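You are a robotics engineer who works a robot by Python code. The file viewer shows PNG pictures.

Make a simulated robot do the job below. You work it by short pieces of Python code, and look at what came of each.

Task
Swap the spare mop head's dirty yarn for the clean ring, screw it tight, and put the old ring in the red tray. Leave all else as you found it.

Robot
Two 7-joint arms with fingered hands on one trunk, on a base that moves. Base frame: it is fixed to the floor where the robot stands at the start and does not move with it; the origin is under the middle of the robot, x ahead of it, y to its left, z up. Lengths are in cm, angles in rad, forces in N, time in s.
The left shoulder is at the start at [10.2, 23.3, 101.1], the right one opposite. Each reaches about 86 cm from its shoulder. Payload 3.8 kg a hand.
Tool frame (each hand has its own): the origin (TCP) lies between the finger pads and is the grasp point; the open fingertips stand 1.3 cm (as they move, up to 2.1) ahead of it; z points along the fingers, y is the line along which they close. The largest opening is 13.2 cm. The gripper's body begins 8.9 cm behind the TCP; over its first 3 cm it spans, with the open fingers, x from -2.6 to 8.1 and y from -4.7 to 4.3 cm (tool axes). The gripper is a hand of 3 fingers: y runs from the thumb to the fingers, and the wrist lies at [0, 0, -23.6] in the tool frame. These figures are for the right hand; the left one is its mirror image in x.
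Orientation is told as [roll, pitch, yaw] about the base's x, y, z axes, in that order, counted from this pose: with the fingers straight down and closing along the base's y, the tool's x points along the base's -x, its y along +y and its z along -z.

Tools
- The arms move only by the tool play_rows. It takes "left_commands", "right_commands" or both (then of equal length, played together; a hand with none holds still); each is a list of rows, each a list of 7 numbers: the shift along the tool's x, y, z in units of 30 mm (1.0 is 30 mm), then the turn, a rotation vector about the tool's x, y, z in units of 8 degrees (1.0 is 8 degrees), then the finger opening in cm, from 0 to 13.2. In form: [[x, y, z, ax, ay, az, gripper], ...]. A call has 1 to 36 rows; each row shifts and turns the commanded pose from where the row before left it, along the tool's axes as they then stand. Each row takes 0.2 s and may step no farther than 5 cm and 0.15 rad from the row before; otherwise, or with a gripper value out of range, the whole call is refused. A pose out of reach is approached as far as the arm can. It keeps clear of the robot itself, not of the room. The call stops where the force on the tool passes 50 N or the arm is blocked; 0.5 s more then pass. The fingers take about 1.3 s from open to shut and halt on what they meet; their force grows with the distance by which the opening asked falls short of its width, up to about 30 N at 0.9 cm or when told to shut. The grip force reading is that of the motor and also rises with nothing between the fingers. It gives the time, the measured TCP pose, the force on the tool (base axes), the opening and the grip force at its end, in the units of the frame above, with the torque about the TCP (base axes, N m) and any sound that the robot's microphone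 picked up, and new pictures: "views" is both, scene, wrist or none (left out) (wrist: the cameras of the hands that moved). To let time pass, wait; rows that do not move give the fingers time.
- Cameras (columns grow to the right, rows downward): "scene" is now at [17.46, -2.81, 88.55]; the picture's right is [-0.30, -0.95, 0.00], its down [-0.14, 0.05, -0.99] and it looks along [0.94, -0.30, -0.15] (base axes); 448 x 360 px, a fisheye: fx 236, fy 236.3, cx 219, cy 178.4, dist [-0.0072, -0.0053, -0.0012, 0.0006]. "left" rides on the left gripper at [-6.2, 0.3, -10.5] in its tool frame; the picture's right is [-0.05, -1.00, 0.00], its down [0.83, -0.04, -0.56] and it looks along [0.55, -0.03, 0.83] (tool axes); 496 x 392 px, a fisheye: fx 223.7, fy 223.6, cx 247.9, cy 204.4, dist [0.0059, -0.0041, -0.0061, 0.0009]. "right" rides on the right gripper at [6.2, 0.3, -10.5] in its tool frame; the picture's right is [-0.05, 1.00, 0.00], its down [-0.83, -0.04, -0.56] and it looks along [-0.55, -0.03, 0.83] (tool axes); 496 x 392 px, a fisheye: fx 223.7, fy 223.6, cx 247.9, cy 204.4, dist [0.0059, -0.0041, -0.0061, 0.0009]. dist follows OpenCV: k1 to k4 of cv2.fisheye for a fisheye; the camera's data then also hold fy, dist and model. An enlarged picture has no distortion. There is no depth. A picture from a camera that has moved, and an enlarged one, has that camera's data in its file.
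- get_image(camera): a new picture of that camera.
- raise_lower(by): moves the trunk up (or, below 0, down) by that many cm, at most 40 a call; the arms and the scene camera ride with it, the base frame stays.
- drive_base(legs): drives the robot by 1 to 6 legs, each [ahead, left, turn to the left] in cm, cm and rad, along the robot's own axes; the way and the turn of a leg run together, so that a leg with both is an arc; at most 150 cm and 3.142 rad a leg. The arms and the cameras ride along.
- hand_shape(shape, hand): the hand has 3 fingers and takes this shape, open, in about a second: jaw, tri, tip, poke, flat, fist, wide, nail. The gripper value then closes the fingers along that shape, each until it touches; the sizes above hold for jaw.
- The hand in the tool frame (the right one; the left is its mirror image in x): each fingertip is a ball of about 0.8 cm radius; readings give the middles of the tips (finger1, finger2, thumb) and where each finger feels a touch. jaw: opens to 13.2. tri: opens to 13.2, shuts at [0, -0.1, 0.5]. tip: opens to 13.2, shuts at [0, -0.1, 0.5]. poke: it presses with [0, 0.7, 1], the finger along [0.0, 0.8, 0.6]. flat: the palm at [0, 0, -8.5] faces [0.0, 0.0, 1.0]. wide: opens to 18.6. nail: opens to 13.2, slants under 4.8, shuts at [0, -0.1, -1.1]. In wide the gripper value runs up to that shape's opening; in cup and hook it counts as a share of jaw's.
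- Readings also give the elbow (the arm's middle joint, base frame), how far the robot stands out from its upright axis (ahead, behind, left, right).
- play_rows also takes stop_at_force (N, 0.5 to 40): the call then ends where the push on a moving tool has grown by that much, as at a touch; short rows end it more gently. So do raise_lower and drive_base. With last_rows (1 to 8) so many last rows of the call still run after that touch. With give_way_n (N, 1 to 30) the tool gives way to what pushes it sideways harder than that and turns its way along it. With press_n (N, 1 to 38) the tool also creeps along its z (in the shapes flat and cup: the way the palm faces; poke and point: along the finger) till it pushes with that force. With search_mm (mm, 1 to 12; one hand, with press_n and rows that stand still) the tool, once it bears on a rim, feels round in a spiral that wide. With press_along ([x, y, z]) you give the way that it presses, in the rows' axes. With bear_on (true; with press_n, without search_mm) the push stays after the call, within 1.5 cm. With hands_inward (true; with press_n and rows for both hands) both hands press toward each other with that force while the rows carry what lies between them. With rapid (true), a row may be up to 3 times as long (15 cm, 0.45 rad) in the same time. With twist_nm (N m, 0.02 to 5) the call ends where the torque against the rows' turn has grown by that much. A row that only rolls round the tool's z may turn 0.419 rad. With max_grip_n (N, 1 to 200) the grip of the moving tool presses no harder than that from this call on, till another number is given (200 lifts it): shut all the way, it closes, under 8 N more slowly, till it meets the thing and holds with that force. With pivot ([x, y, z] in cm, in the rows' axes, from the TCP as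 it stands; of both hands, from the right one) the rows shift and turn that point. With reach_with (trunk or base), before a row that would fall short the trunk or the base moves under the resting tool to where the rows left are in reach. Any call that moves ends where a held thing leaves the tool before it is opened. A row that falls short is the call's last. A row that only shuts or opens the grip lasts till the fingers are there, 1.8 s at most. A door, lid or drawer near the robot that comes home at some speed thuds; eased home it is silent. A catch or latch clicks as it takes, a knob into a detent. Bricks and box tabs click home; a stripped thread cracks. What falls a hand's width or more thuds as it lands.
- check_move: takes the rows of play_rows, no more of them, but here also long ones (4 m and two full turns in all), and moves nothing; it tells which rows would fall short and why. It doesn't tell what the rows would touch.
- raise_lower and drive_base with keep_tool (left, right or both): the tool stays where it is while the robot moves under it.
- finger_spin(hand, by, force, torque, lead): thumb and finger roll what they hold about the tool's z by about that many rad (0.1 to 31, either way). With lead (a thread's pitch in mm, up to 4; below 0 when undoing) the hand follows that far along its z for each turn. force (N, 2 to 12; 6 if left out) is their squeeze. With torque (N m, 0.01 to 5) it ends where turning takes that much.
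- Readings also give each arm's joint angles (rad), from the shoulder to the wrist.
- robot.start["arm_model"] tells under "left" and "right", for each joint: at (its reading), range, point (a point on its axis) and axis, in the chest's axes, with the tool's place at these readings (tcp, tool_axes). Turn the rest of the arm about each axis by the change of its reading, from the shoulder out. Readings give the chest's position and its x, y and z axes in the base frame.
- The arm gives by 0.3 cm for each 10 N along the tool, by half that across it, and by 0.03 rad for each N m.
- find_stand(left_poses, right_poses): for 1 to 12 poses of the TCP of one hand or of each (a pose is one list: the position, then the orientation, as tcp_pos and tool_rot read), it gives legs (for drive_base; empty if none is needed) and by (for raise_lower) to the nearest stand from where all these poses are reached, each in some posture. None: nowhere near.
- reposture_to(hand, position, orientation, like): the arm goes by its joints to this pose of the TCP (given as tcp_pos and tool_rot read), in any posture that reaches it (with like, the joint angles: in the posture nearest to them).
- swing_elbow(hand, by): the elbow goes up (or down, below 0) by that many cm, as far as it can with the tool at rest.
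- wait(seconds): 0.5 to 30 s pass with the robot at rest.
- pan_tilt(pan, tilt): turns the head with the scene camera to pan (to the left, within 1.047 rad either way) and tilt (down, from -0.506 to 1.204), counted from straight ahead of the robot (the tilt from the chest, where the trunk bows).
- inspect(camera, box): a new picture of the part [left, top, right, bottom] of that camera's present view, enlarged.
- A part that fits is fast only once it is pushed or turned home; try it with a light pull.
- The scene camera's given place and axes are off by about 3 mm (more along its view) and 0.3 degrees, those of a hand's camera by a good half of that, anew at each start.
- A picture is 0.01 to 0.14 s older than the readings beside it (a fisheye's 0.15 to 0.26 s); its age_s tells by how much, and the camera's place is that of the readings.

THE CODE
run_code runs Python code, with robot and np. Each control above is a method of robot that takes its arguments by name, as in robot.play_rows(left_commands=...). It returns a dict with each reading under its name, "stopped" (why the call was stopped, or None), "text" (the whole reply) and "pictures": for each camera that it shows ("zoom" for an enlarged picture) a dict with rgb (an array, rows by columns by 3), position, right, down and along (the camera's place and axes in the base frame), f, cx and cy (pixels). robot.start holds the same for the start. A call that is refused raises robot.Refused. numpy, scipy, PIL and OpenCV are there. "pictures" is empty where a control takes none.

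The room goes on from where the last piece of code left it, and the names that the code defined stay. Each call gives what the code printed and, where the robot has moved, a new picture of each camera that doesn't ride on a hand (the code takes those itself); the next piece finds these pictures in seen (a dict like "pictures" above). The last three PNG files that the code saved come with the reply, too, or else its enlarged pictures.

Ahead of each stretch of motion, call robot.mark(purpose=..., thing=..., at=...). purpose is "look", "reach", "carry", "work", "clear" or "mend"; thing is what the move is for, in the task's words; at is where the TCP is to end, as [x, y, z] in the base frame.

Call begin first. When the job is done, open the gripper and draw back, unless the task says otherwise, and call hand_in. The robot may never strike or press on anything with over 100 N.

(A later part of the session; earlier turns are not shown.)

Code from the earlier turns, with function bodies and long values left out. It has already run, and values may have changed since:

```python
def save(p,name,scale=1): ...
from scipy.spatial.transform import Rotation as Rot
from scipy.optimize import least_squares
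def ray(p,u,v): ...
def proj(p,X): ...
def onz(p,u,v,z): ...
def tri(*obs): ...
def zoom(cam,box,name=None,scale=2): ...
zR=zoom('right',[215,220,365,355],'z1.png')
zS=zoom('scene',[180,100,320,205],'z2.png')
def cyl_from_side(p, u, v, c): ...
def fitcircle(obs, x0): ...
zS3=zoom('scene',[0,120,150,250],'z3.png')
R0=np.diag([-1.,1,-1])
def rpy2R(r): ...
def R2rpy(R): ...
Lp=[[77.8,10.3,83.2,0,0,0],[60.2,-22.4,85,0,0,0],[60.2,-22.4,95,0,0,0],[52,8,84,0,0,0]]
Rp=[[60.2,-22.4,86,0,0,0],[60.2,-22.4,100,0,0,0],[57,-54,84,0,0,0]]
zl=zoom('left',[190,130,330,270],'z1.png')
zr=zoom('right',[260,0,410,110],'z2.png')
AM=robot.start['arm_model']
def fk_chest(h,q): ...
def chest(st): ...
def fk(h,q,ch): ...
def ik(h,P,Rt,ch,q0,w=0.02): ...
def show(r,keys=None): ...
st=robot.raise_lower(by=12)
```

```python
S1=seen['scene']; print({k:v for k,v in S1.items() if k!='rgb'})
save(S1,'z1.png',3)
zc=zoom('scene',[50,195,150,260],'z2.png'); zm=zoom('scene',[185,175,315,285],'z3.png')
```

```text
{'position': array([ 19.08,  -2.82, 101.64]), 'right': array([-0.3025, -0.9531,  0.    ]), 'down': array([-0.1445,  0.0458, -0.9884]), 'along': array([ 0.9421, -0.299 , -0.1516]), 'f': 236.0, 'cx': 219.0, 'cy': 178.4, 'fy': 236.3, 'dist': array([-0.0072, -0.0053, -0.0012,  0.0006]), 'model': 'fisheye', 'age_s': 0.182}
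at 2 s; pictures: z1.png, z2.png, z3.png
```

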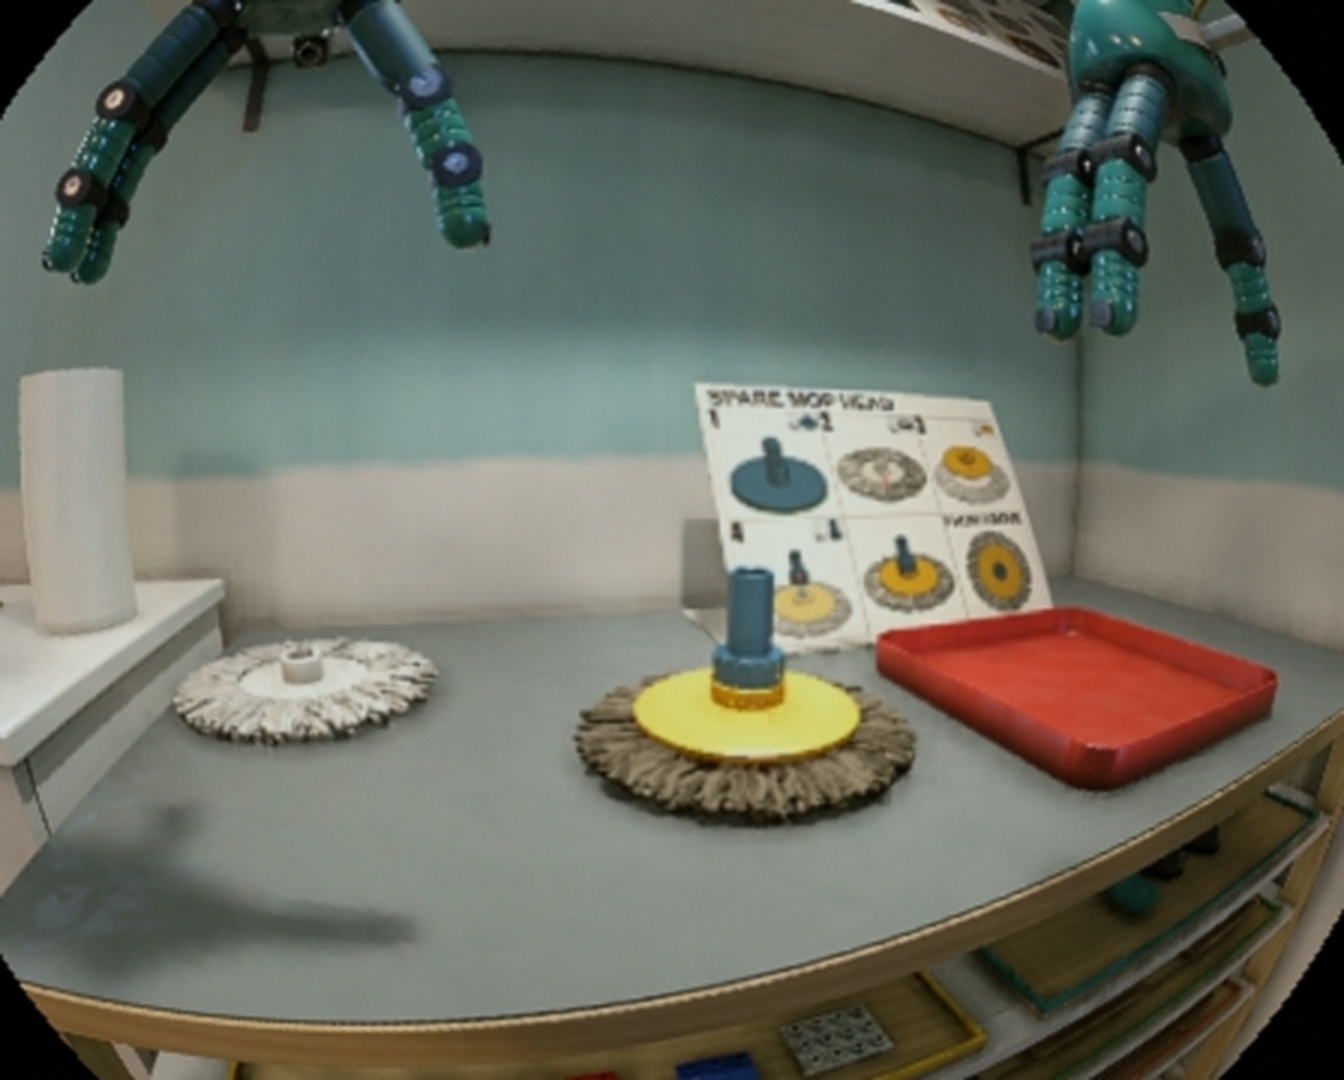

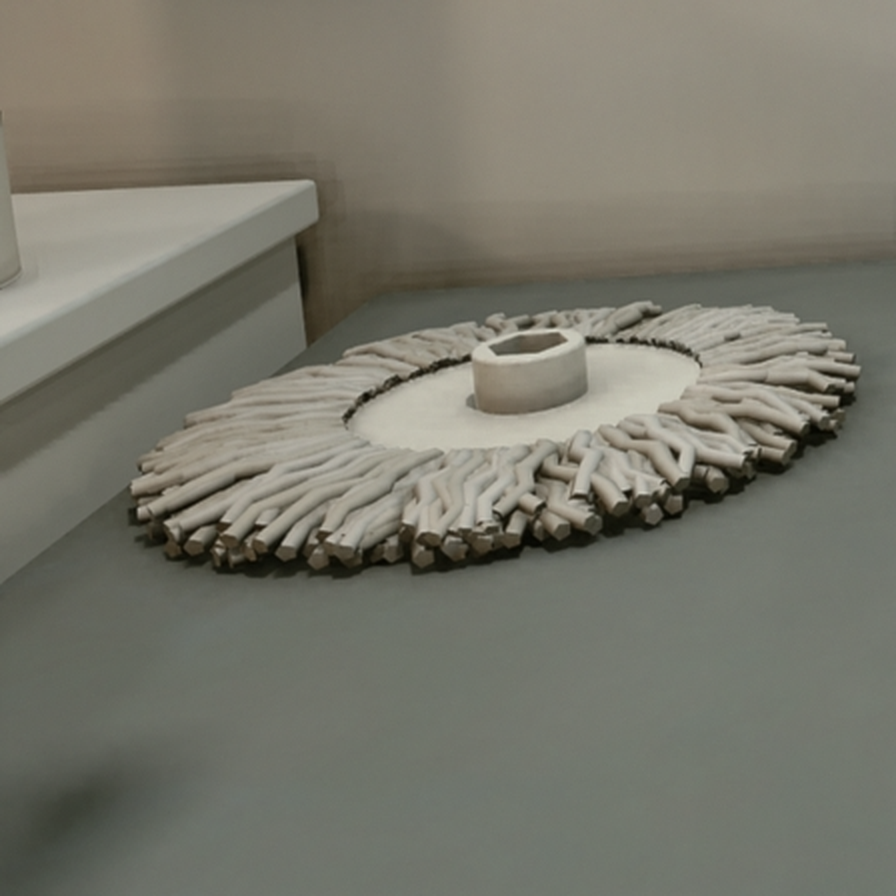

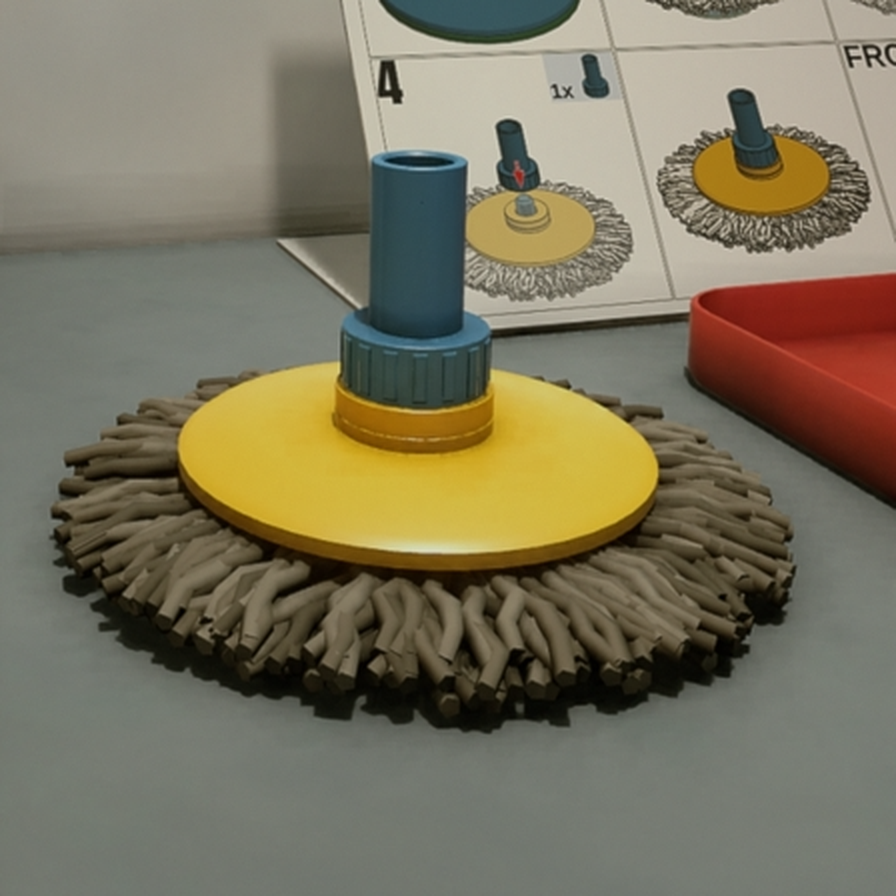

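```python
print('mop top',tri((zR,497/2,746/2),(zS,414/2,287/2),(zm,419/2,160/2)))
print('clean hub top',tri((zc,528/2,344/2),(zS3,682/2,365/2)))
print('back edge',onz(zc,800/2,265/2,80).round(1))
d=ray(S1,600/3,55/3); print('shelf at wall',S1['position']+d*(105-S1['position'][0])/d[0])
ch=chest(st)
def RR(r,p,y): return rpy2R([r,p,y])
for dx,dy in [(15,-10),(15,-14)]:
    c=(ch[0]+[dx,dy,0],ch[1]); print('stand',dx,dy)
    ql=np.array(st['left_joint angles']); qr=np.array(st['right_joint angles'])
    for n,h,P,Rt in [('R mop','right',[60.2,-22.4,86],RR(0,0,0)),('R mop90','right',[60.2,-22.4,86],RR(0,0,1.57)),('R mop-90','right',[60.2,-22.4,86],RR(0,0,-1.57)),('R up','right',[60.2,-22.4,100],RR(0,0,0)),('R tray','right',[57,-54,84],RR(0,0,0)),
                     ('L ring','left',[76,10,83],RR(0,0,0)),('L ring90','left',[76,10,83],RR(0,0,1.57)),('L ring-90','left',[76,10,83],RR(0,0,-1.57)),('L mop','left',[60.2,-22.4,84],RR(0,0,0)),('L mop up','left',[60.2,-22.4,94],RR(0,0,0)),('L mop90','left',[60.2,-22.4,84],RR(0,0,1.57))]:
        q,e=ik(h,np.array(P),Rt,c,ql if h=='left' else qr); print(n,q.round(2),round(e,2),fk(h,q,c)[2][3].round(0))
```

```text
mop top (array([ 60.0859099 , -22.36922994,  92.48301445]), [np.float64(0.11375934153840685), np.float64(0.044180897302944395), np.float64(0.14027029377300287)])
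clean hub top (array([77.11539896, 10.17941011, 83.58926162]), [np.float64(0.03282785630373908), np.float64(0.03282785630373649)])
back edge [98.3  1.6 80. ]
shelf at wall [105.         -22.09572893 153.00597185]
stand 15 -10
R mop [-1.15  2.57  1.47  1.97 -1.45  1.14  2.75] 5.37 [ 43. -53. 120.]
R mop90 [-1.15  2.57  1.47  1.97 -1.45  1.14  1.18] 5.36 [ 43. -53. 120.]
R mop-90 [-0.52  2.57  0.39  2.   -0.27  0.42  3.  ] 17.14 [ 39. -52. 129.]
R up [-0.91  2.57  1.57  1.86 -1.19  1.42  2.69] 3.53 [ 42. -52. 125.]
R tray [-0.44  2.41  0.17  1.8  -0.91  0.74  1.79] 0.0 [ 36. -56. 128.]
L ring [ 1.64  0.86 -1.2   1.21 -1.66  1.5  -0.87] 0.0 [ 51.  27. 109.]
L ring90 [ 1.61  0.85 -1.16  1.21 -1.69  1.52  0.7 ] 0.0 [ 51.  27. 108.]
L ring-90 [ 1.65  0.86 -1.23  1.21 -1.64  1.48 -2.44] 0.0 [ 51.  27. 109.]
L mop [ 1.83  0.25 -1.29  1.32 -1.7   1.55 -0.13] 0.0 [ 54.   7. 109.]
L mop up [ 1.98  0.3  -1.18  1.33 -1.57  1.68 -0.12] 0.0 [ 54.   7. 114.]
L mop90 [ 1.78  0.24 -1.21  1.32 -1.77  1.6   1.43] 0.0 [ 53.   7. 107.]
stand 15 -14
R mop [-1.15  2.57  1.49  2.01 -1.47  1.1   2.8 ] 8.12 [ 43. -57. 120.]
R mop90 [-1.15  2.57  1.49  2.01 -1.47  1.1   1.23] 8.12 [ 43. -57. 120.]
R mop-90 [-0.55  2.57  0.45  2.04 -0.24  0.36  3.  ] 19.17 [ 40. -56. 129.]
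R up [-0.89  2.57  1.57  1.91 -1.19  1.35  2.74] 6.27 [ 42. -56. 125.]
R tray [-0.44  2.49  0.19  1.87 -0.91  0.69  1.9 ] 0.0 [ 37. -58. 129.]
L ring [ 1.61  0.93 -1.19  1.22 -1.65  1.49 -0.94] 0.0 [ 50.  25. 109.]
L ring90 [ 1.59  0.92 -1.15  1.22 -1.68  1.51  0.63] 0.0 [ 50.  25. 109.]
L ring-90 [ 1.62  0.94 -1.21  1.22 -1.63  1.48 -2.51] 0.0 [ 50.  25. 110.]
L mop [ 1.78  0.37 -1.27  1.47 -1.71  1.56 -0.11] 0.0 [ 54.   7. 108.]
L mop up [ 1.93  0.41 -1.17  1.48 -1.57  1.7  -0.1 ] 0.0 [ 54.   7. 114.]
L mop90 [ 1.72  0.35 -1.19  1.47 -1.79  1.63  1.45] 0.0 [ 54.   7. 106.]
at 2 s; pictures: none, as the robot has not moved
```

```python
c=(ch[0]+[13,-9,0],ch[1])
rng=np.random.default_rng(0)
def ikall(h,P,Rt,c,n=30):
    rg=np.array(AM[h]['range']); out=[]
    for _ in range(n):
        q,e=ik(h,np.array(P,float),Rt,c,rng.uniform(rg[:,0],rg[:,1]),w=0.001)
        if e<0.1: out.append((np.min(np.minimum(q-rg[:,0],rg[:,1]-q)[:6]),q))
    out.sort(key=lambda a:-a[0]); return out
for m,q in ikall('right',[60.2,-22.4,86.6],RR(0,0,0),c)[:10]: print(round(m,2),q.round(2),fk('right',q,c)[2][3].round(0))
def rows_to(P0,Rm0,P1,Rm1,g,n=None,vmax=4.0,wmax=0.14):
    P0=np.array(P0,float);P1=np.array(P1,float)
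    rv=Rot.from_matrix(Rm0.T@Rm1).as_rotvec()
    if n is None: n=int(max(1,np.ceil(np.linalg.norm(P1-P0)/vmax),np.ceil(np.linalg.norm(rv)/wmax)))
    rows=[];Rc=Rm0
    for i in range(n):
        rows.append(list(Rc.T@(P1-P0)/n/3)+list(rv/n/np.radians(8))+[g]); Rc=Rc@Rot.from_rotvec(rv/n).as_matrix()
    return rows
def pose(h,s=None):
    s=s or st; return np.array(s[h+'_tcp_pos']),rpy2R(s[h+'_tool_rot'])
P,Rm=pose('right')
print(robot.check_move(right_commands=rows_to(P,Rm,[47.2,-13.4,100],RR(0,0,0),8)+rows_to([47.2,-13.4,100],RR(0,0,0),[47.2,-13.4,86.6],RR(0,0,0),8))['text'])
```

```text
0.13 [ 1.35  0.82 -0.77  1.87  1.3  -1.88 -0.39] [ 47. -48. 102.]
0.01 [ 1.27  0.74 -0.64  1.86  1.2  -1.99 -0.43] [ 46. -46.  99.]
0.0 [ 1.26  0.73 -0.62  1.86  1.19 -2.01 -0.44] [ 46. -46.  99.]
0.0 [ 1.26  0.73 -0.62  1.86 -1.95  2.01  2.71] [ 46. -46.  99.]
0.0 [ 1.26  0.73 -0.62  1.86 -1.95  2.01  2.71] [ 46. -46.  99.]
0.0 [ 1.26  0.73 -0.62  1.86 -1.95  2.01  2.71] [ 46. -46.  99.]
0.0 [ 1.26  0.73 -0.62  1.86  1.19 -2.01 -0.44] [ 46. -46.  99.]
0.0 [ 2.6   0.69 -2.57  1.86 -0.74  0.62  2.4 ] [ 46. -35. 133.]
0.0 [ 2.6   0.69 -2.57  1.86 -0.74  0.62  2.4 ] [ 46. -35. 133.]
right hand would fall short: row 5, 6, 8, 9, 10 (row 5: joint 2 at its end (1 is at the shoulder); short by 1.9 cm and 0.0 rad; another posture of the arm reaches the last pose; with reach_with the robot looks for a place from which the rows are in reach)
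right fingertips at the last pose, as now bent (base frame): [[46.1, -5.9, 86.2], [48.5, -5.9, 86.2], [47.3, -20.8, 86.3]]
at 2 s; pictures: scene
```

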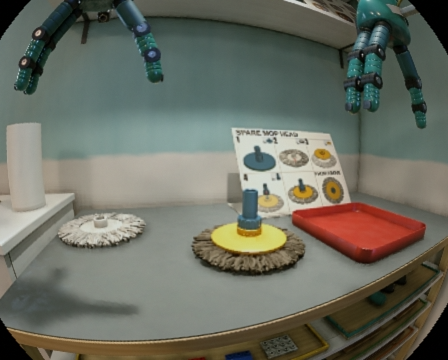

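```python
for P in ([60.2,-22.4,86.6],[60.2,-22.4,98],[57,-54,84],[57,-54,94],[45,-32,82]):
    print(P)
    for q0 in ([1.8,0.9,-1.2,1.8,-1.6,1.6,2.6],[2.0,0.8,-1.6,1.8,-1.3,1.2,2.6],[2.2,0.8,-2.0,1.8,-1.0,0.9,2.6]):
        q,e=ik('right',np.array(P),RR(0,0,0),c,np.array(q0)); print('  ',q.round(2),round(e,2),fk('right',q,c)[2][3].round(0))
# joint-space path from the present posture
q0=np.array(st['right_joint angles'])
q1,e=ik('right',np.array([60.2,-22.4,100]),RR(0,0,0.8),c,np.array([2.0,0.8,-1.5,1.8,-1.3,1.4,1.8])); print(q1.round(2),e)
for t in np.linspace(0,1,9):
    p,Rm,pts=fk('right',q0+(q1-q0)*t,c); print(p.round(0),Rm[:,2].round(2),pts[3].round(0))
```

```text
[60.2, -22.4, 86.6]
   [ 1.67  1.   -1.23  1.88 -1.61  1.53  2.81] 0.0 [ 48. -50. 112.]
   [ 2.01  1.04 -1.7   1.88 -1.43  1.23  2.8 ] 0.0 [ 48. -48. 120.]
   [ 2.34  0.94 -2.15  1.87 -1.2   0.92  2.7 ] 0.0 [ 47. -43. 127.]
[60.2, -22.4, 98]
   [ 1.85  1.05 -1.13  1.85 -1.41  1.7   2.8 ] 0.0 [ 48. -49. 117.]
   [ 2.19  1.11 -1.59  1.85 -1.23  1.43  2.73] 0.0 [ 46. -48. 125.]
   [ 2.51  1.04 -2.03  1.85 -1.03  1.18  2.61] 0.0 [ 44. -45. 132.]
[57, -54, 84]
   [ 1.45  1.72 -1.36  1.81 -1.44  1.21  2.  ] 0.0 [ 30. -63. 118.]
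   [ 1.8   1.72 -1.78  1.81 -1.4   1.13  1.99] 0.0 [ 31. -62. 120.]
   [ 2.16  1.68 -2.22  1.8  -1.34  1.04  1.96] 0.0 [ 32. -61. 122.]
[57, -54, 94]
   [ 1.62  1.8  -1.28  1.81 -1.34  1.45  1.97] 0.0 [ 29. -63. 121.]
   [ 1.95  1.8  -1.66  1.82 -1.32  1.41  1.96] 0.0 [ 29. -63. 122.]
   [ 2.29  1.79 -2.04  1.81 -1.3   1.36  1.95] 0.0 [ 29. -62. 123.]
[45, -32, 82]
   [ 1.43  1.44 -1.3   2.48 -1.79  1.34  2.98] 0.0 [ 37. -60. 113.]
   [ 1.64  1.45 -1.54  2.48 -1.78  1.24  3.  ] 0.0 [ 38. -59. 116.]
   [ 1.64  1.45 -1.54  2.48 -1.78  1.24  3.  ] 0.0 [ 38. -59. 116.]
[ 2.13  1.11 -1.46  1.83 -1.25  1.53  1.94] 5.682698774829583e-06
[ 46. -38. 106.] [-0. -0. -1.] [ 22. -53. 137.]
[ 48. -40. 107.] [ 0.07  0.13 -0.99] [ 20. -57. 133.]
[ 50. -42. 106.] [ 0.11  0.24 -0.96] [ 21. -61. 128.]
[ 52. -41. 105.] [ 0.1   0.34 -0.94] [ 24. -63. 124.]
[ 54. -38. 103.] [ 0.05  0.39 -0.92] [ 28. -63. 120.]
[ 56. -34. 101.] [-0.01  0.39 -0.92] [ 33. -62. 118.]
[ 58. -30. 100.] [-0.05  0.32 -0.94] [ 38. -59. 119.]
[ 59. -26. 100.] [-0.06  0.19 -0.98] [ 43. -54. 121.]
[ 60. -22. 100.] [-0.  0. -1.] [ 46. -49. 124.]
at 2 s; pictures: none, as the robot has not moved
```

```python
robot.mark(purpose='reach',thing='spare mop head',at=[46.4,-37.7,106.3])
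st=robot.drive_base(legs=[[13,-9,0]]); show(st)
S2=st['pictures']['scene']; print({k:v for k,v in S2.items() if k!='rgb'})
def boxat(p,X,half):
    u,v=proj(p,np.array(X,float))[0]; return [u-half,v-half,u+half,v+half]
def look(cam,X,half,name=None,scale=2):
    p=robot.get_image(camera=cam)['pictures'][cam]
    b=np.array(boxat(p,X,half)); H,W=p['rgb'].shape[:2]
    b=np.clip(b,0,[W,H,W,H])
    return zoom(cam,np.round(b),name,scale)
zm2=look('scene',[60.1,-22.4,86],55,'z1.png')
zR3=look('right',[60.1,-22.4,86],50,'z2.png')
print(proj(zm2,[60.1,-22.4,92.5])*2,proj(zR3,[60.1,-22.4,92.5])*2)
```

```text
time: 4.1
left_tcp_pos: [56.6, -5.0, 109.75]
left_tool_rot: [0.0, -0.001, 0.0]
left_force: [0.2, 0.1, 0.3]
left_moment: [0.01, -0.04, 0.0]
left_opening: 13.22
left_grasp_force: 0.1
left_shape: jaw
left_fingertips: [[-1.2, 7.39, 0.46], [1.19, 7.44, 0.48], [-0.03, -7.56, 0.39]]
left_joint angles: [2.056, 0.773, -0.949, 1.676, -1.293, 1.95, -0.122]
left_elbow: [50.49, 21.78, 121.58]
right_tcp_pos: [46.23, -37.5, 106.42]
right_tool_rot: [-0.001, 0.001, -0.001]
right_force: [-0.2, -0.5, -0.2]
right_moment: [0.01, -0.03, 0.02]
right_opening: 13.2
right_grasp_force: 0.1
right_shape: jaw
right_fingertips: [[1.19, 7.39, 0.47], [-1.16, 7.36, 0.49], [-0.06, -7.5, 0.36]]
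right_joint angles: [0.482, 2.489, 0.122, 2.18, -0.684, 1.262, 2.183]
right_elbow: [21.43, -52.84, 137.05]
trunk travel left (down, up): [-41.9, 6.2]
robot x, y, heading: [12.64, -8.64, -0.004]
stands out: [52.4, 28.0, 37.7, 51.4]
chest position: [15.35, -8.99, 112.24]
chest axes: [[0.934, -0.0001, -0.3574], [0.0, 1.0, -0.0002], [0.3574, 0.0002, 0.934]]
head pan, tilt: [-0.307, 0.152]
{'position': array([ 31.86, -11.79, 101.67]), 'right': array([-3.026e-01, -9.531e-01,  1.000e-04]), 'down': array([-0.1435,  0.0455, -0.9886]), 'along': array([ 0.9423, -0.2991, -0.1505]), 'f': 236.0, 'cx': 219.0, 'cy': 178.4, 'fy': 236.3, 'dist': array([-0.0072, -0.0053, -0.0012,  0.0006]), 'model': 'fisheye', 'age_s': 0.188}
[[438.02592381  78.99166616]] [[562.29491583 696.03637834]]
at 4 s; pictures: scene, z1.png, z2.png
```

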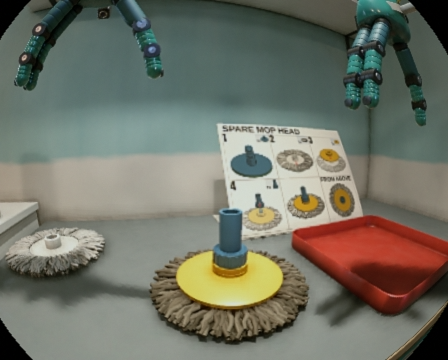

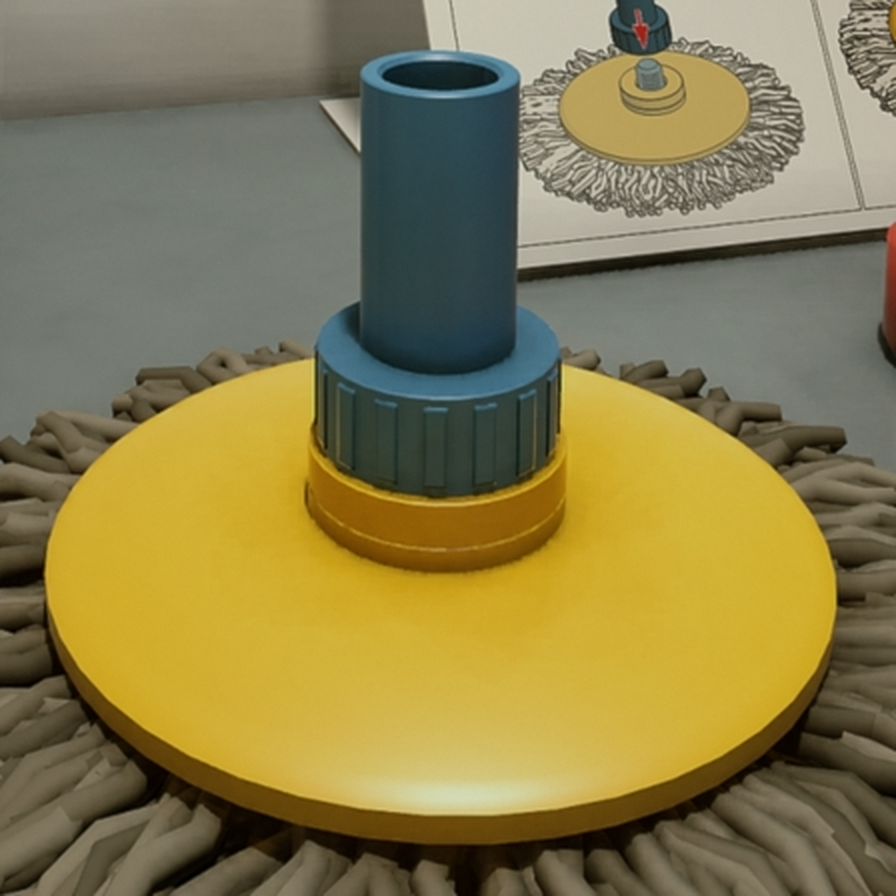

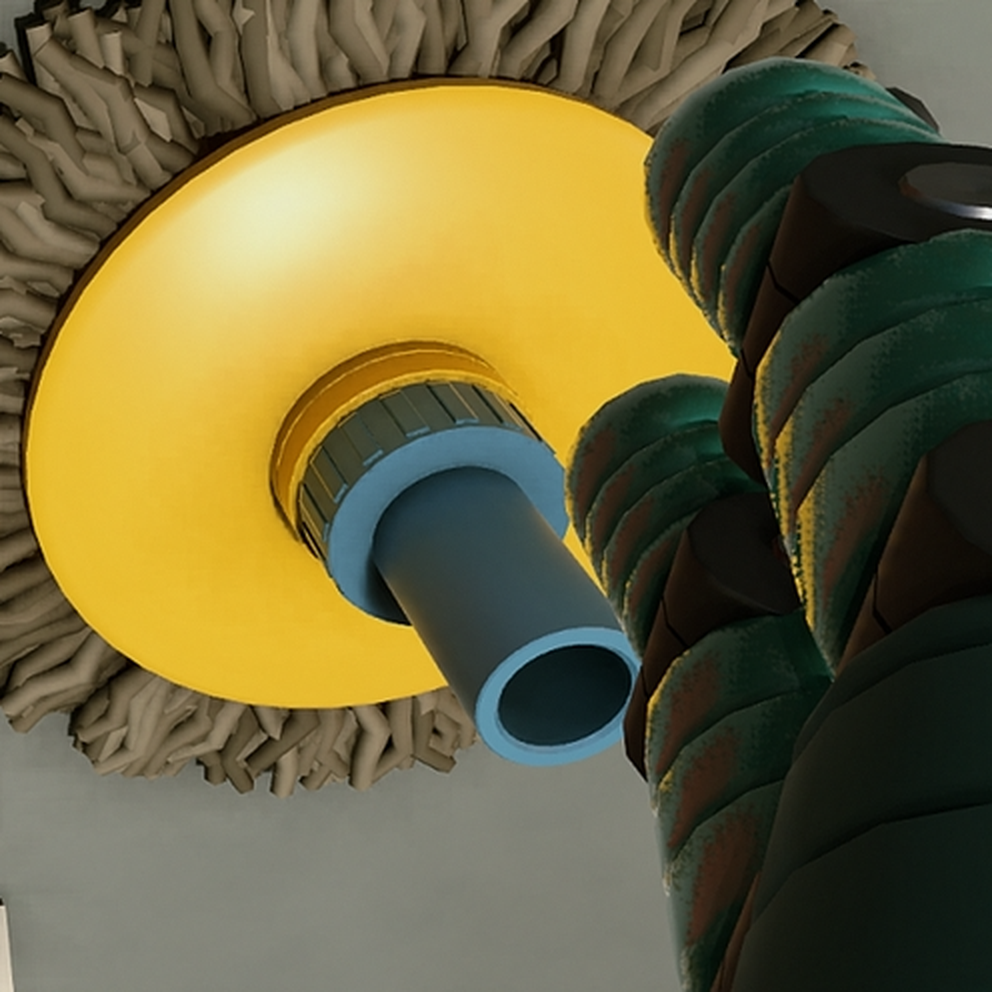

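```python
from scipy.interpolate import PchipInterpolator
from scipy.spatial.transform import Slerp
def path_rows(P0,Rm0,wps,g,vmax=4.0,wmax=0.135,n=None,ease=True,rot_span=(0,1)):
    """wps: list of (P,R). smooth path through the points; g: number or function of 0..1"""
    Ps=np.array([P0]+[w[0] for w in wps],float); Rs=[Rm0]+[w[1] for w in wps]
    seg=[max(np.linalg.norm(Ps[i+1]-Ps[i])/vmax,Rot.from_matrix(Rs[i].T@Rs[i+1]).magnitude()/wmax,1e-3) for i in range(len(wps))]
    s=np.r_[0,np.cumsum(seg)]
    fP=PchipInterpolator(s,Ps); fR=Slerp(s,Rot.from_matrix(np.array(Rs)))
    n0=n or int(np.ceil(s[-1]+(1.5 if ease else 0)))
    while True:
        w=np.ones(n0)
        if ease and n0>=4: w[0]=0.5; w[-1]=0.35; w[-2]=0.7
        t=np.clip(np.r_[0,np.cumsum(w)]/w.sum()*s[-1],0,s[-1])
        PP=fP(t); RRs=fR(t).as_matrix(); rows=[]; ok=True
        for i in range(n0):
            d=RRs[i].T@(PP[i+1]-PP[i]); rv=Rot.from_matrix(RRs[i].T@RRs[i+1]).as_rotvec()
            if np.linalg.norm(d)>4.9 or np.linalg.norm(rv)>max(0.148,wmax*1.05): ok=False
            gi=g((i+1)/n0) if callable(g) else g
            rows.append([float(x) for x in list(d/3)+list(rv/np.radians(8))+[gi]])
        if ok: return rows
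        n0+=1
def brief(r,hs=('left','right')):
    print('t',r['time'],'stopped',r['stopped'])
    for l in r['text'].split('\n'):
        if any(l.startswith(h) for h in hs) and 'shape' not in l or not l.startswith(('left','right','time','trunk','robot x','stands','chest','head')): print(' ',l)
def play(h,rows,**kw):
    global st
    r=robot.play_rows(**{h+'_commands':rows},**kw); st=r; return r
def go(h,wps,g,check=False,kw=None,**k):
    P,Rm=pose(h); rows=path_rows(P,Rm,wps,g,**k)
    if check: print(len(rows),robot.check_move(**{h+'_commands':rows})['text']); return rows
    return play(h,rows,**(kw or {}))
C=np.array([60.12,-22.42])
yawH=0.2; RH=RR(np.radians(-55),0,yawH); uH=np.array([-np.sin(yawH),np.cos(yawH),0])
ball=np.r_[C,84.05]+uH*5.1
PH=ball-RH@np.array([0,0.8,0.5]); print(PH)
wps=[(PH+uH*2.5+[0,0,7],RH),(PH+[0,0,1.2],RH)]
rows=go('left',wps,0,check=True)
```

```text
[ 59.11657786 -17.46996316  84.99210985]
11 every row is in reach
left fingertips at the last pose, as now bent (base frame): [[59.5, -13.4, 79.8], [57.2, -13.9, 79.8], [60.1, -22.0, 92.0]]
at 4 s; pictures: scene
```

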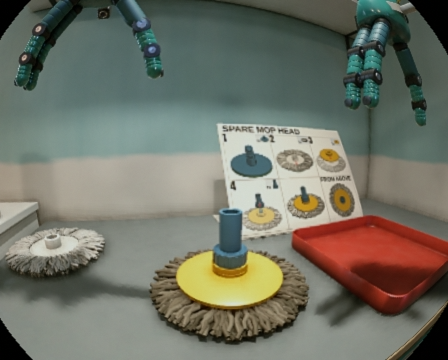

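```python
robot.mark(purpose='reach',thing='spare mop head (to hold it down)',at=list(PH))
r=go('left',[(PH+uH*2.5+[0,0,8],RH),(PH+[0,0,1.8],RH)],0,n=12); brief(r,('left',))
look('scene',[59,-16,88],75,'z1.png');
```

```text
t 6.9 stopped None
  left_tcp_pos: [59.19, -17.3, 86.78]
  left_tool_rot: [-0.957, 0.001, 0.203]
  left_force: [0.0, 1.5, 2.3]
  left_moment: [0.11, -0.01, -0.02]
  left_opening: 6.58
  left_grasp_force: 0.0
  left_fingertips: [[-1.22, 3.64, 0.54], [1.18, 3.64, 0.47], [0.05, -4.64, 0.42]]
  left_touch: [[-1.53, 3.62, 1.36], [0.77, 3.72, 1.45], -]
  left_joint angles: [1.21, 0.763, -0.935, 1.946, -1.93, 0.777, -0.113]
  left_elbow: [44.36, 29.27, 96.94]
  left joints allow a turn about the tool's z of: [4.189, -3.84]
at 7 s; pictures: scene, z1.png
```

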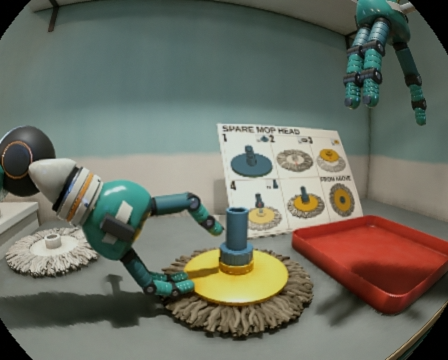

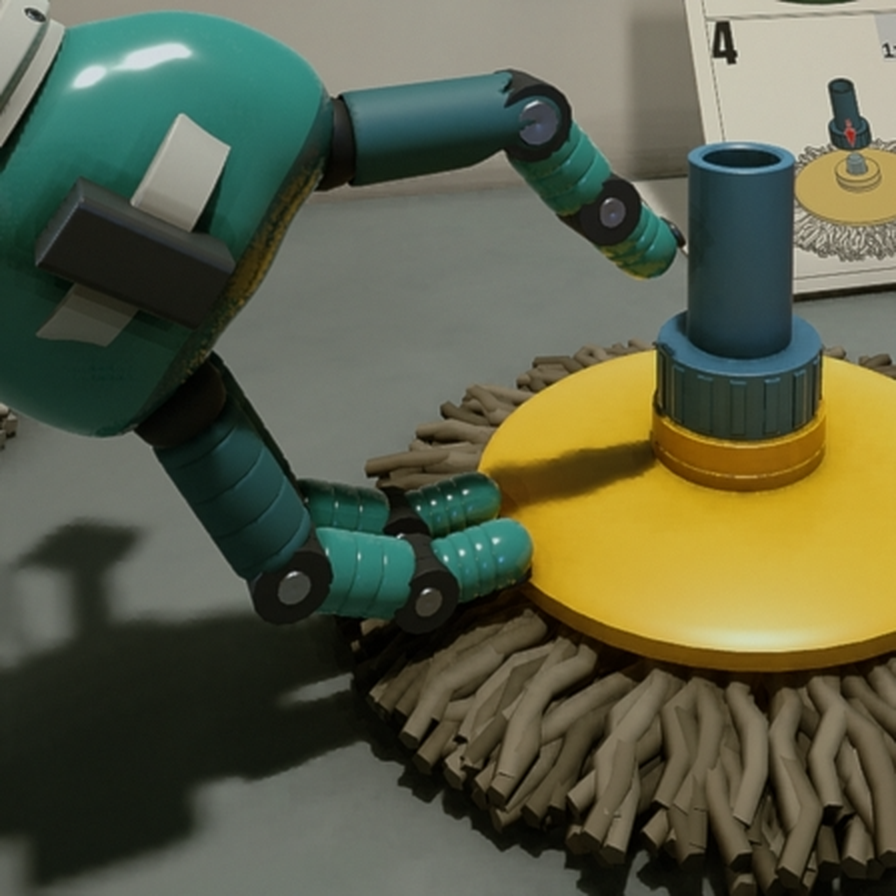

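```python
zm3=look('scene',[60.1,-23,87],45,'z1.png')
zR4=look('right',[60.1,-23,86],50,'z2.png')
```

```text
at 9 s; pictures: z1.png, z2.png
```

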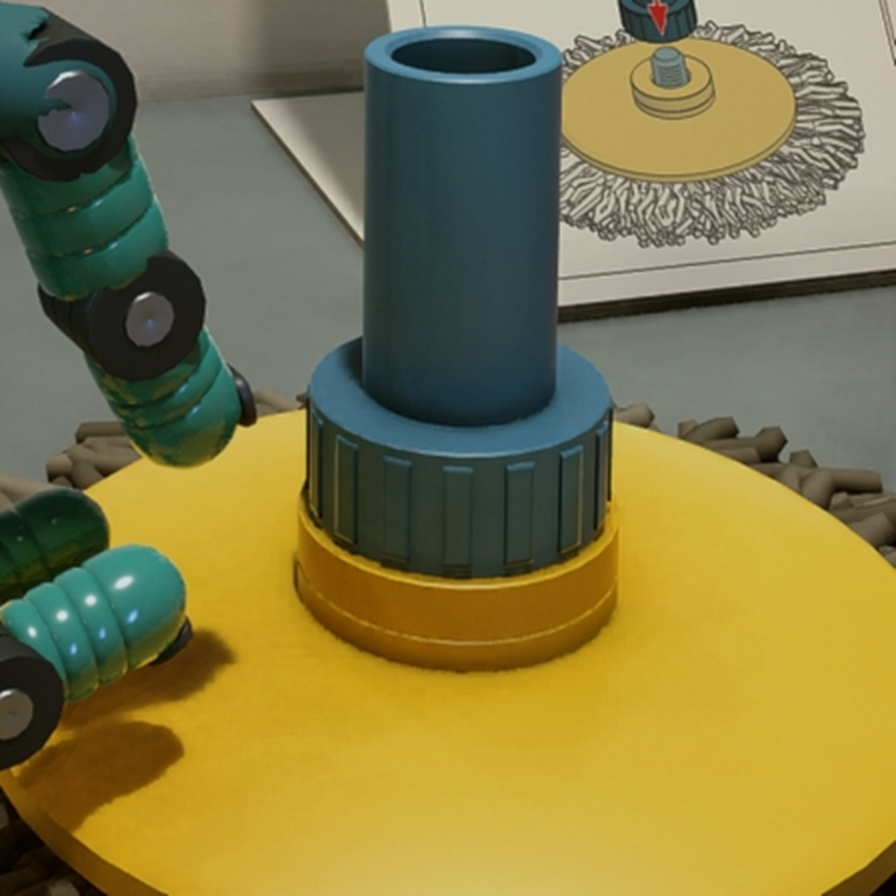

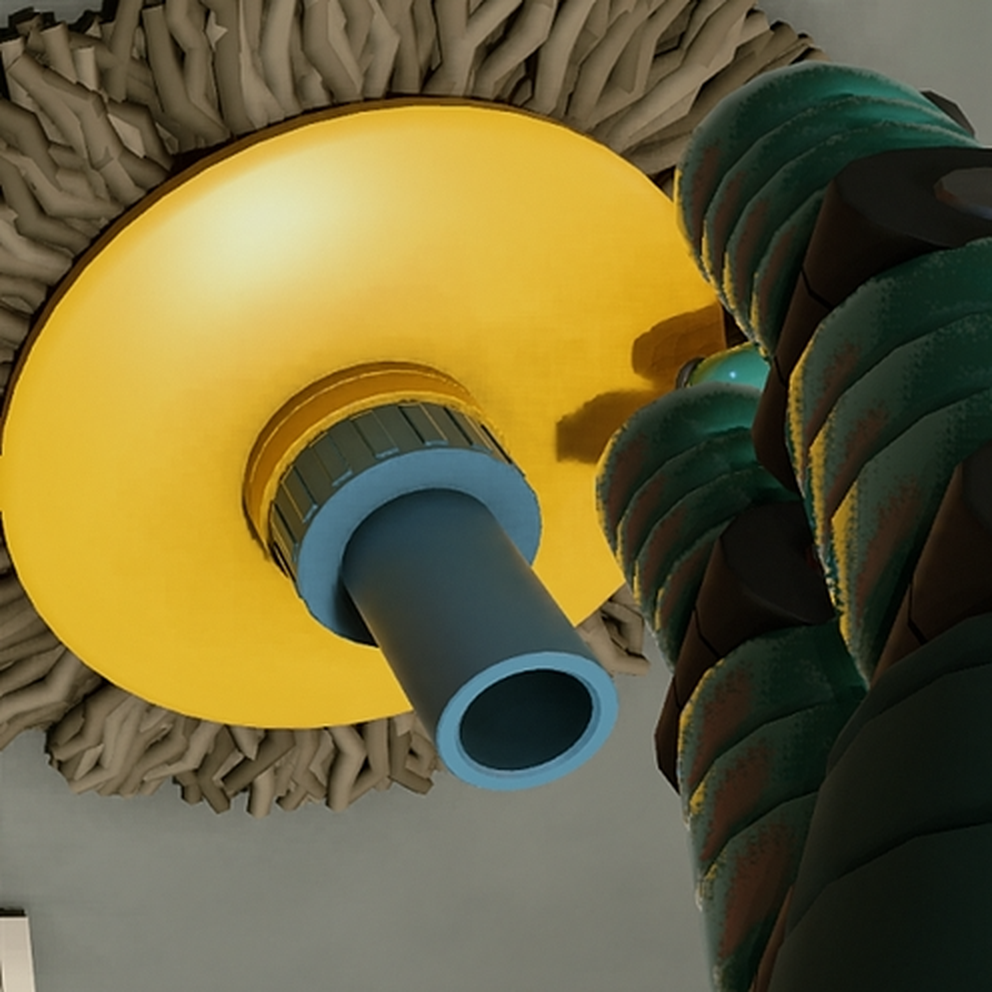

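```python
print(tri((zm3,463/2,54/2),(zR4,527/2,720/2)))
print(tri((zm2,440/2,74/2),(zR3,564/2,695/2)))
C=tri((zm3,463/2,54/2),(zR4,527/2,720/2))[0][:2]
def Rhold(t,yaw):
    x=np.array([0,np.cos(t),-np.sin(t)]); z=np.array([0,-np.sin(t),-np.cos(t)])
    return Rot.from_euler('z',yaw).as_matrix()@np.c_[x,np.cross(z,x),z]
RH=Rhold(np.radians(62),yawH)
ball=np.r_[C,84.05]+uH*5.1
PH=ball-RH@np.array([1.2,0.8,0.5]); print(PH)
rows=go('left',[(PH+[0,0,1.2],RH)],0,check=True)
```

```text
(array([ 60.38637094, -23.51641846,  92.55652168]), [np.float64(0.005920360474209902), np.float64(0.005920360474225593)])
(array([ 60.01054251, -22.41936671,  92.60805473]), [np.float64(0.022325089037705574), np.float64(0.0223250890377124)])
[ 58.61332031 -18.79647673  85.34427289]
14 every row is in reach
left fingertips at the last pose, as now bent (base frame): [[59.5, -19.8, 87.3], [59.1, -18.7, 85.2], [57.3, -19.6, 86.3]]
at 9 s; pictures: scene
```

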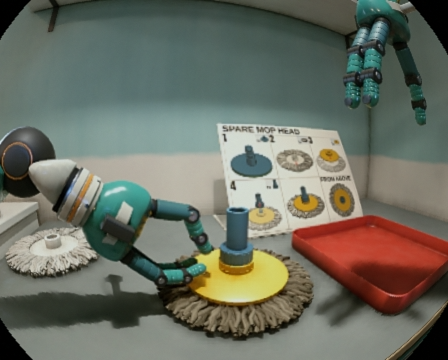

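```python
robot.mark(purpose='mend',thing='spare mop head (to hold it down)',at=list(PH))
r=go('left',[(PH+[0,0,0.9],RH)],0); brief(r,('left',))
look('scene',[59,-18,88],75,'z1.png');
```

```text
t 12.4 stopped None
  left_tcp_pos: [58.59, -18.95, 86.16]
  left_tool_rot: [-0.009, -1.085, -1.362]
  left_force: [0.8, -1.0, -0.9]
  left_moment: [0.0, 0.01, 0.02]
  left_opening: 0.0
  left_grasp_force: 29.6
  left_fingertips: [[-1.17, -0.11, 0.28], [1.22, -0.12, 0.35], [-0.01, -0.16, 0.0]]
  left_joint angles: [1.422, 0.862, -1.323, 1.936, -2.007, 0.323, -1.477]
  left_elbow: [46.75, 29.83, 103.15]
  left joints allow a turn about the tool's z of: [2.443, -5.411]
at 12 s; pictures: scene, z1.png
```

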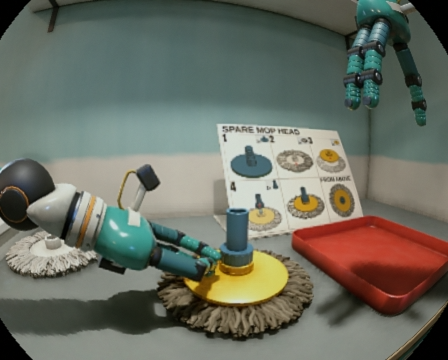

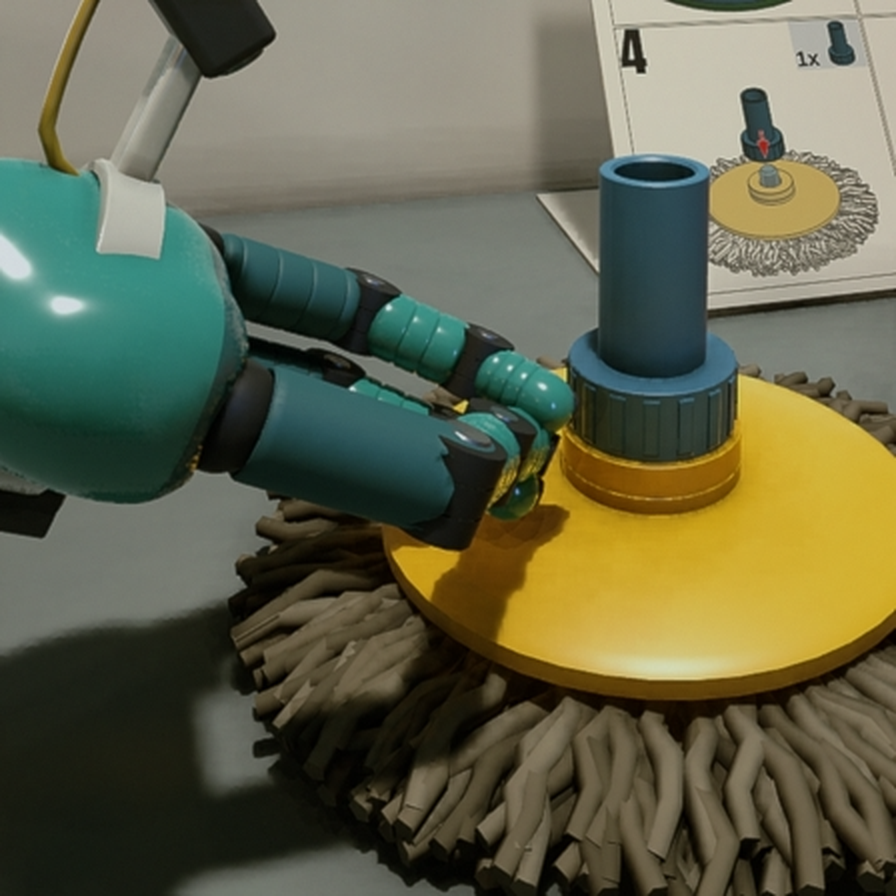

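```python
robot.mark(purpose='work',thing='spare mop head (hold it down)',at=list(PH))
P,Rm=pose('left')
r=play('left',[[0,0,0,0,0,0,0]]*3,press_n=15,press_along=[float(x) for x in Rm.T@np.array([0,0,-1.])],bear_on=True); brief(r,('left',))
zm4=look('scene',[60.4,-23.5,87],50,'z1.png'); print(proj(zm4,np.r_[C,92.55])*2)
```

```text
t 13.3 stopped None
  left_tcp_pos: [58.62, -18.98, 85.1]
  left_tool_rot: [0.001, -1.096, -1.371]
  left_force: [1.2, 1.4, 13.1]
  left_mean force: [0.09, 0.49, 4.85]
  left_still pressing with: 15
  left_moment: [-0.02, 0.02, -0.01]
  left_opening: 0.0
  left_grasp_force: 30.0
  left_fingertips: [[-1.17, -0.11, 0.28], [1.27, -0.24, 0.19], [-0.01, -0.16, 0.0]]
  left_touch: [-, [1.27, -0.3, 0.6], -]
  left_joint angles: [1.403, 0.85, -1.337, 1.911, -2.009, 0.29, -1.504]
  left_elbow: [46.97, 29.82, 102.31]
  left joints allow a turn about the tool's z of: [2.443, -5.411]
[[432.61312376 104.96751081]]
at 13 s; pictures: scene, z1.png
```

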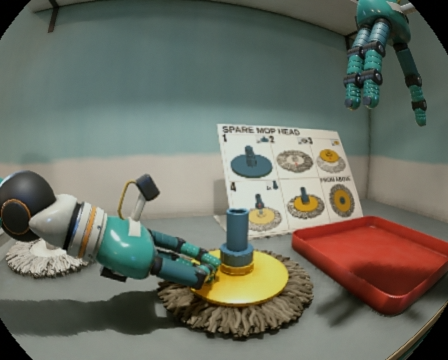

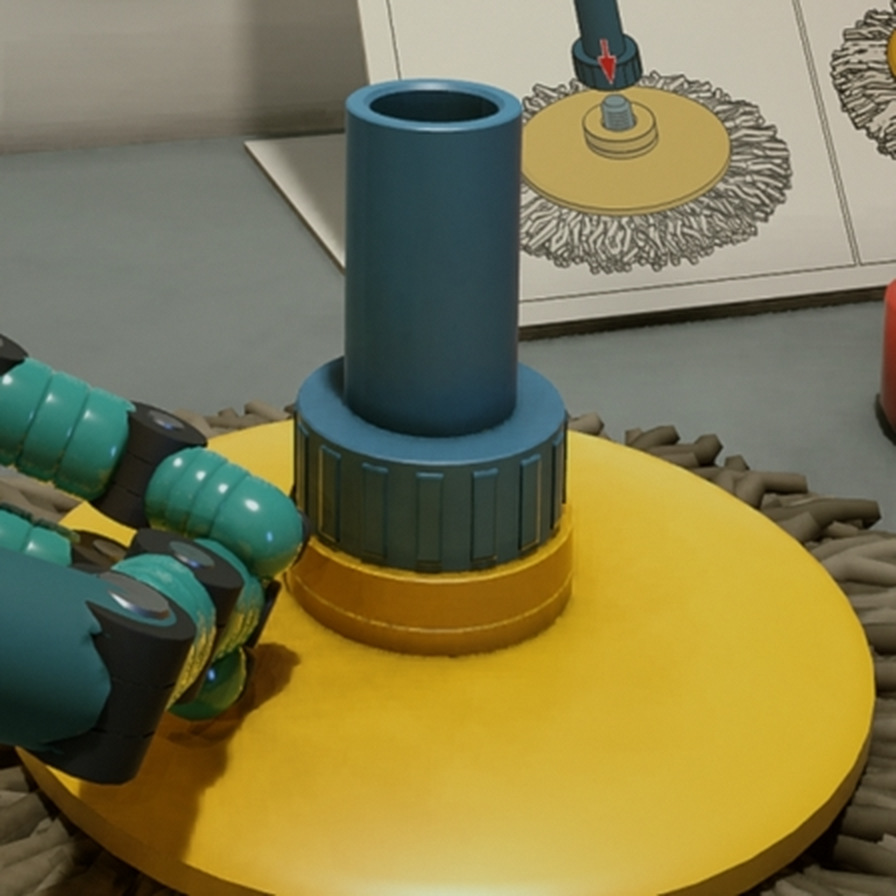

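```python
ch=chest(st)
yawR=2.0
q1,e=ik('right',np.r_[C,98.5],RR(0,0,yawR),ch,np.array([2.0,1.05,-1.45,1.85,-1.35,1.5,0.8])); print(q1.round(2),e)
q0=np.array(st['right_joint angles'])
for t in np.linspace(0,1,7):
    p,Rm,pts=fk('right',q0+(q1-q0)*t,ch); print(p.round(0),Rm[:,2].round(2),pts[3].round(0))
robot.mark(purpose='reach',thing='screw socket of the mop head',at=[C[0],C[1],90.5])
st=robot.hand_shape(shape='tip',hand='right'); brief(st,('right',))
st=robot.reposture_to(hand='right',position=[float(C[0]),float(C[1]),98.5],orientation=[0,0,yawR],like=[float(x) for x in q1]); brief(st)
zR5=look('right',np.r_[C,90],60,'z1.png'); print(proj(zR5,np.r_[C,92.55])*2)
```

```text
[ 2.05  1.12 -1.4   1.84 -1.3   1.54  0.73] 2.322082912774494e-06
[ 46. -38. 106.] [-0. -0. -1.] [ 21. -53. 137.]
[ 49. -41. 107.] [ 0.09  0.15 -0.98] [ 20. -59. 132.]
[ 51. -42. 105.] [ 0.1   0.29 -0.95] [ 22. -62. 125.]
[ 54. -39. 102.] [ 0.06  0.36 -0.93] [ 27. -63. 120.]
[ 57. -34. 100.] [-0.02  0.35 -0.94] [ 34. -61. 118.]
[ 59. -28.  99.] [-0.06  0.22 -0.97] [ 41. -56. 119.]
[ 60. -24.  98.] [-0.  0. -1.] [ 46. -50. 122.]
t 14.2 stopped None
  right_tcp_pos: [46.23, -37.53, 106.31]
  right_tool_rot: [-0.001, 0.001, -0.001]
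  right_force: [0.3, -0.3, -0.4]
  right_moment: [-0.02, 0.01, -0.01]
  right_opening: 13.2
  right_grasp_force: 0.0
  right_fingertips: [[1.19, 7.39, 0.47], [-1.16, 7.36, 0.49], [-0.06, -7.5, 0.36]]
  right_joint angles: [0.476, 2.489, 0.124, 2.18, -0.684, 1.258, 2.183]
  right_elbow: [21.4, -53.13, 137.13]
t 18.0 stopped None
  left_tcp_pos: [58.66, -19.2, 85.22]
  left_tool_rot: [-0.001, -1.101, -1.373]
  left_force: [1.9, 0.2, 15.2]
  left_still pressing with: 15
  left_moment: [-0.03, 0.09, 0.01]
  left_opening: 0.0
  left_grasp_force: 29.8
  left_fingertips: [[-1.17, -0.11, 0.28], [1.23, -0.4, 0.06], [0.04, 0.03, -0.08]]
  left_touch: [-, [1.17, -0.51, 0.48], -]
  left_joint angles: [1.398, 0.841, -1.344, 1.901, -2.005, 0.279, -1.511]
  left_elbow: [46.54, 29.44, 102.4]
  right_tcp_pos: [60.3, -23.53, 98.5]
  right_tool_rot: [0.002, 0.003, 1.996]
  right_force: [0.1, 0.4, 0.0]
  right_moment: [-0.02, 0.0, -0.01]
  right_opening: 13.2
  right_grasp_force: 0.0
  right_fingertips: [[1.19, 7.39, 0.47], [-1.16, 7.36, 0.49], [-0.06, -7.5, 0.36]]
  right_joint angles: [2.016, 1.114, -1.374, 1.84, -1.316, 1.557, 0.74]
  right_elbow: [46.29, -49.38, 121.6]
[[496.17637402 623.03320552]]
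at 18 s; pictures: scene, z1.png
```

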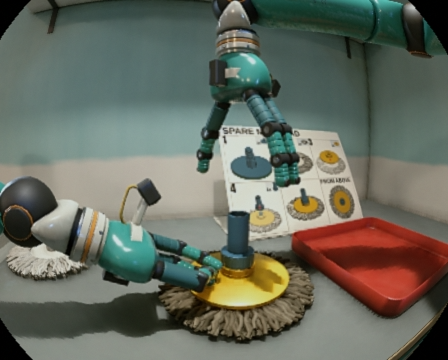

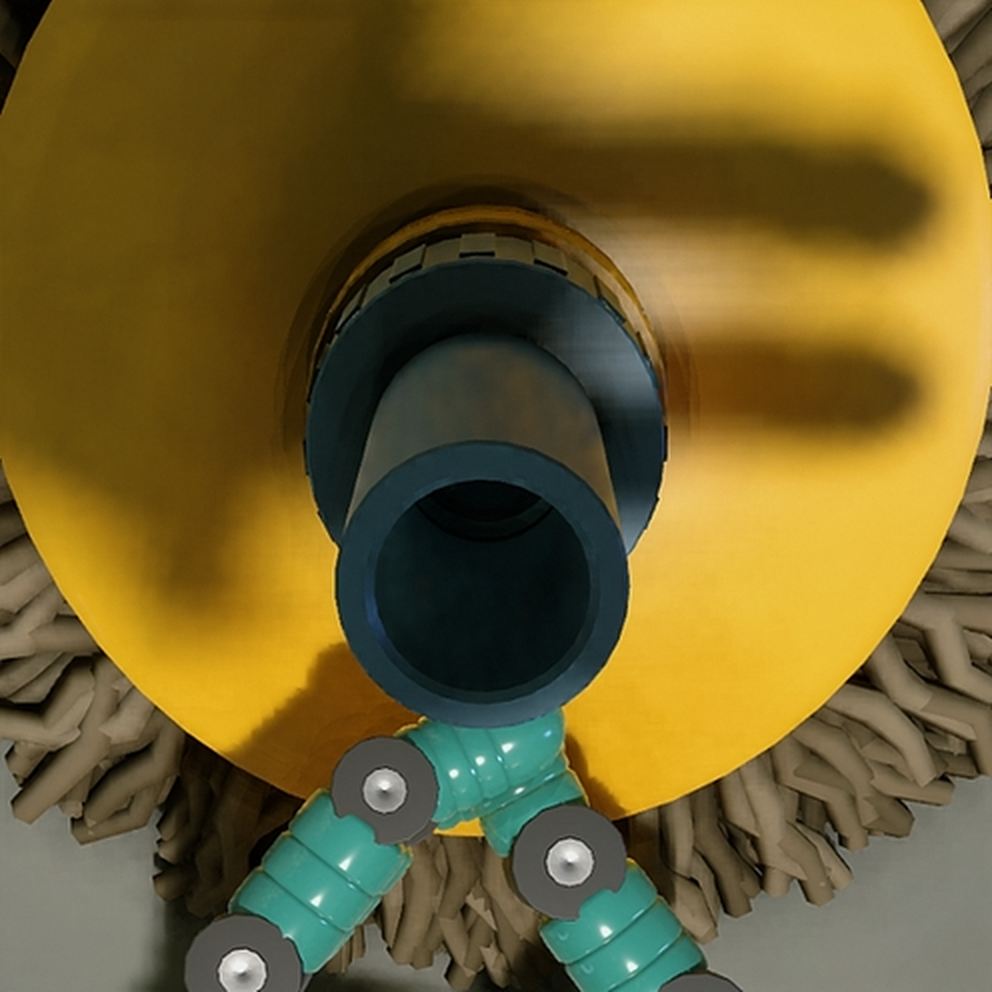

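```python
zm5=look('scene',np.r_[C,88],45,'z1.png'); print(proj(zm5,np.r_[C,92.55])*2)
print(onz(zR5,482/2,585/2,92.55))
print(fitcircle([(zR5,u/2,v/2) for u,v in [(336,590),(629,590),(482,441),(482,727),(380,485),(585,483),(380,688),(585,688)]],[60,-23,92.5,1.5]) if False else '')
for z in (92.4,92.55,92.7):
    pts=np.array([onz(zR5,u/2,v/2,z) for u,v in [(336,590),(629,590),(482,441),(482,727)]]); print(z,pts.mean(0).round(2),np.linalg.norm(pts[0]-pts[1]).round(2),np.linalg.norm(pts[2]-pts[3]).round(2))
```

```text
[[435.38791549 126.48335282]]
[ 60.67500121 -23.84631453  92.55      ]

92.4 [ 60.63 -23.74  92.4 ] 3.11 3.09
92.55 [ 60.65 -23.79  92.55] 3.08 3.06
92.7 [ 60.67 -23.84  92.7 ] 3.05 3.03
at 18 s; pictures: z1.png
```

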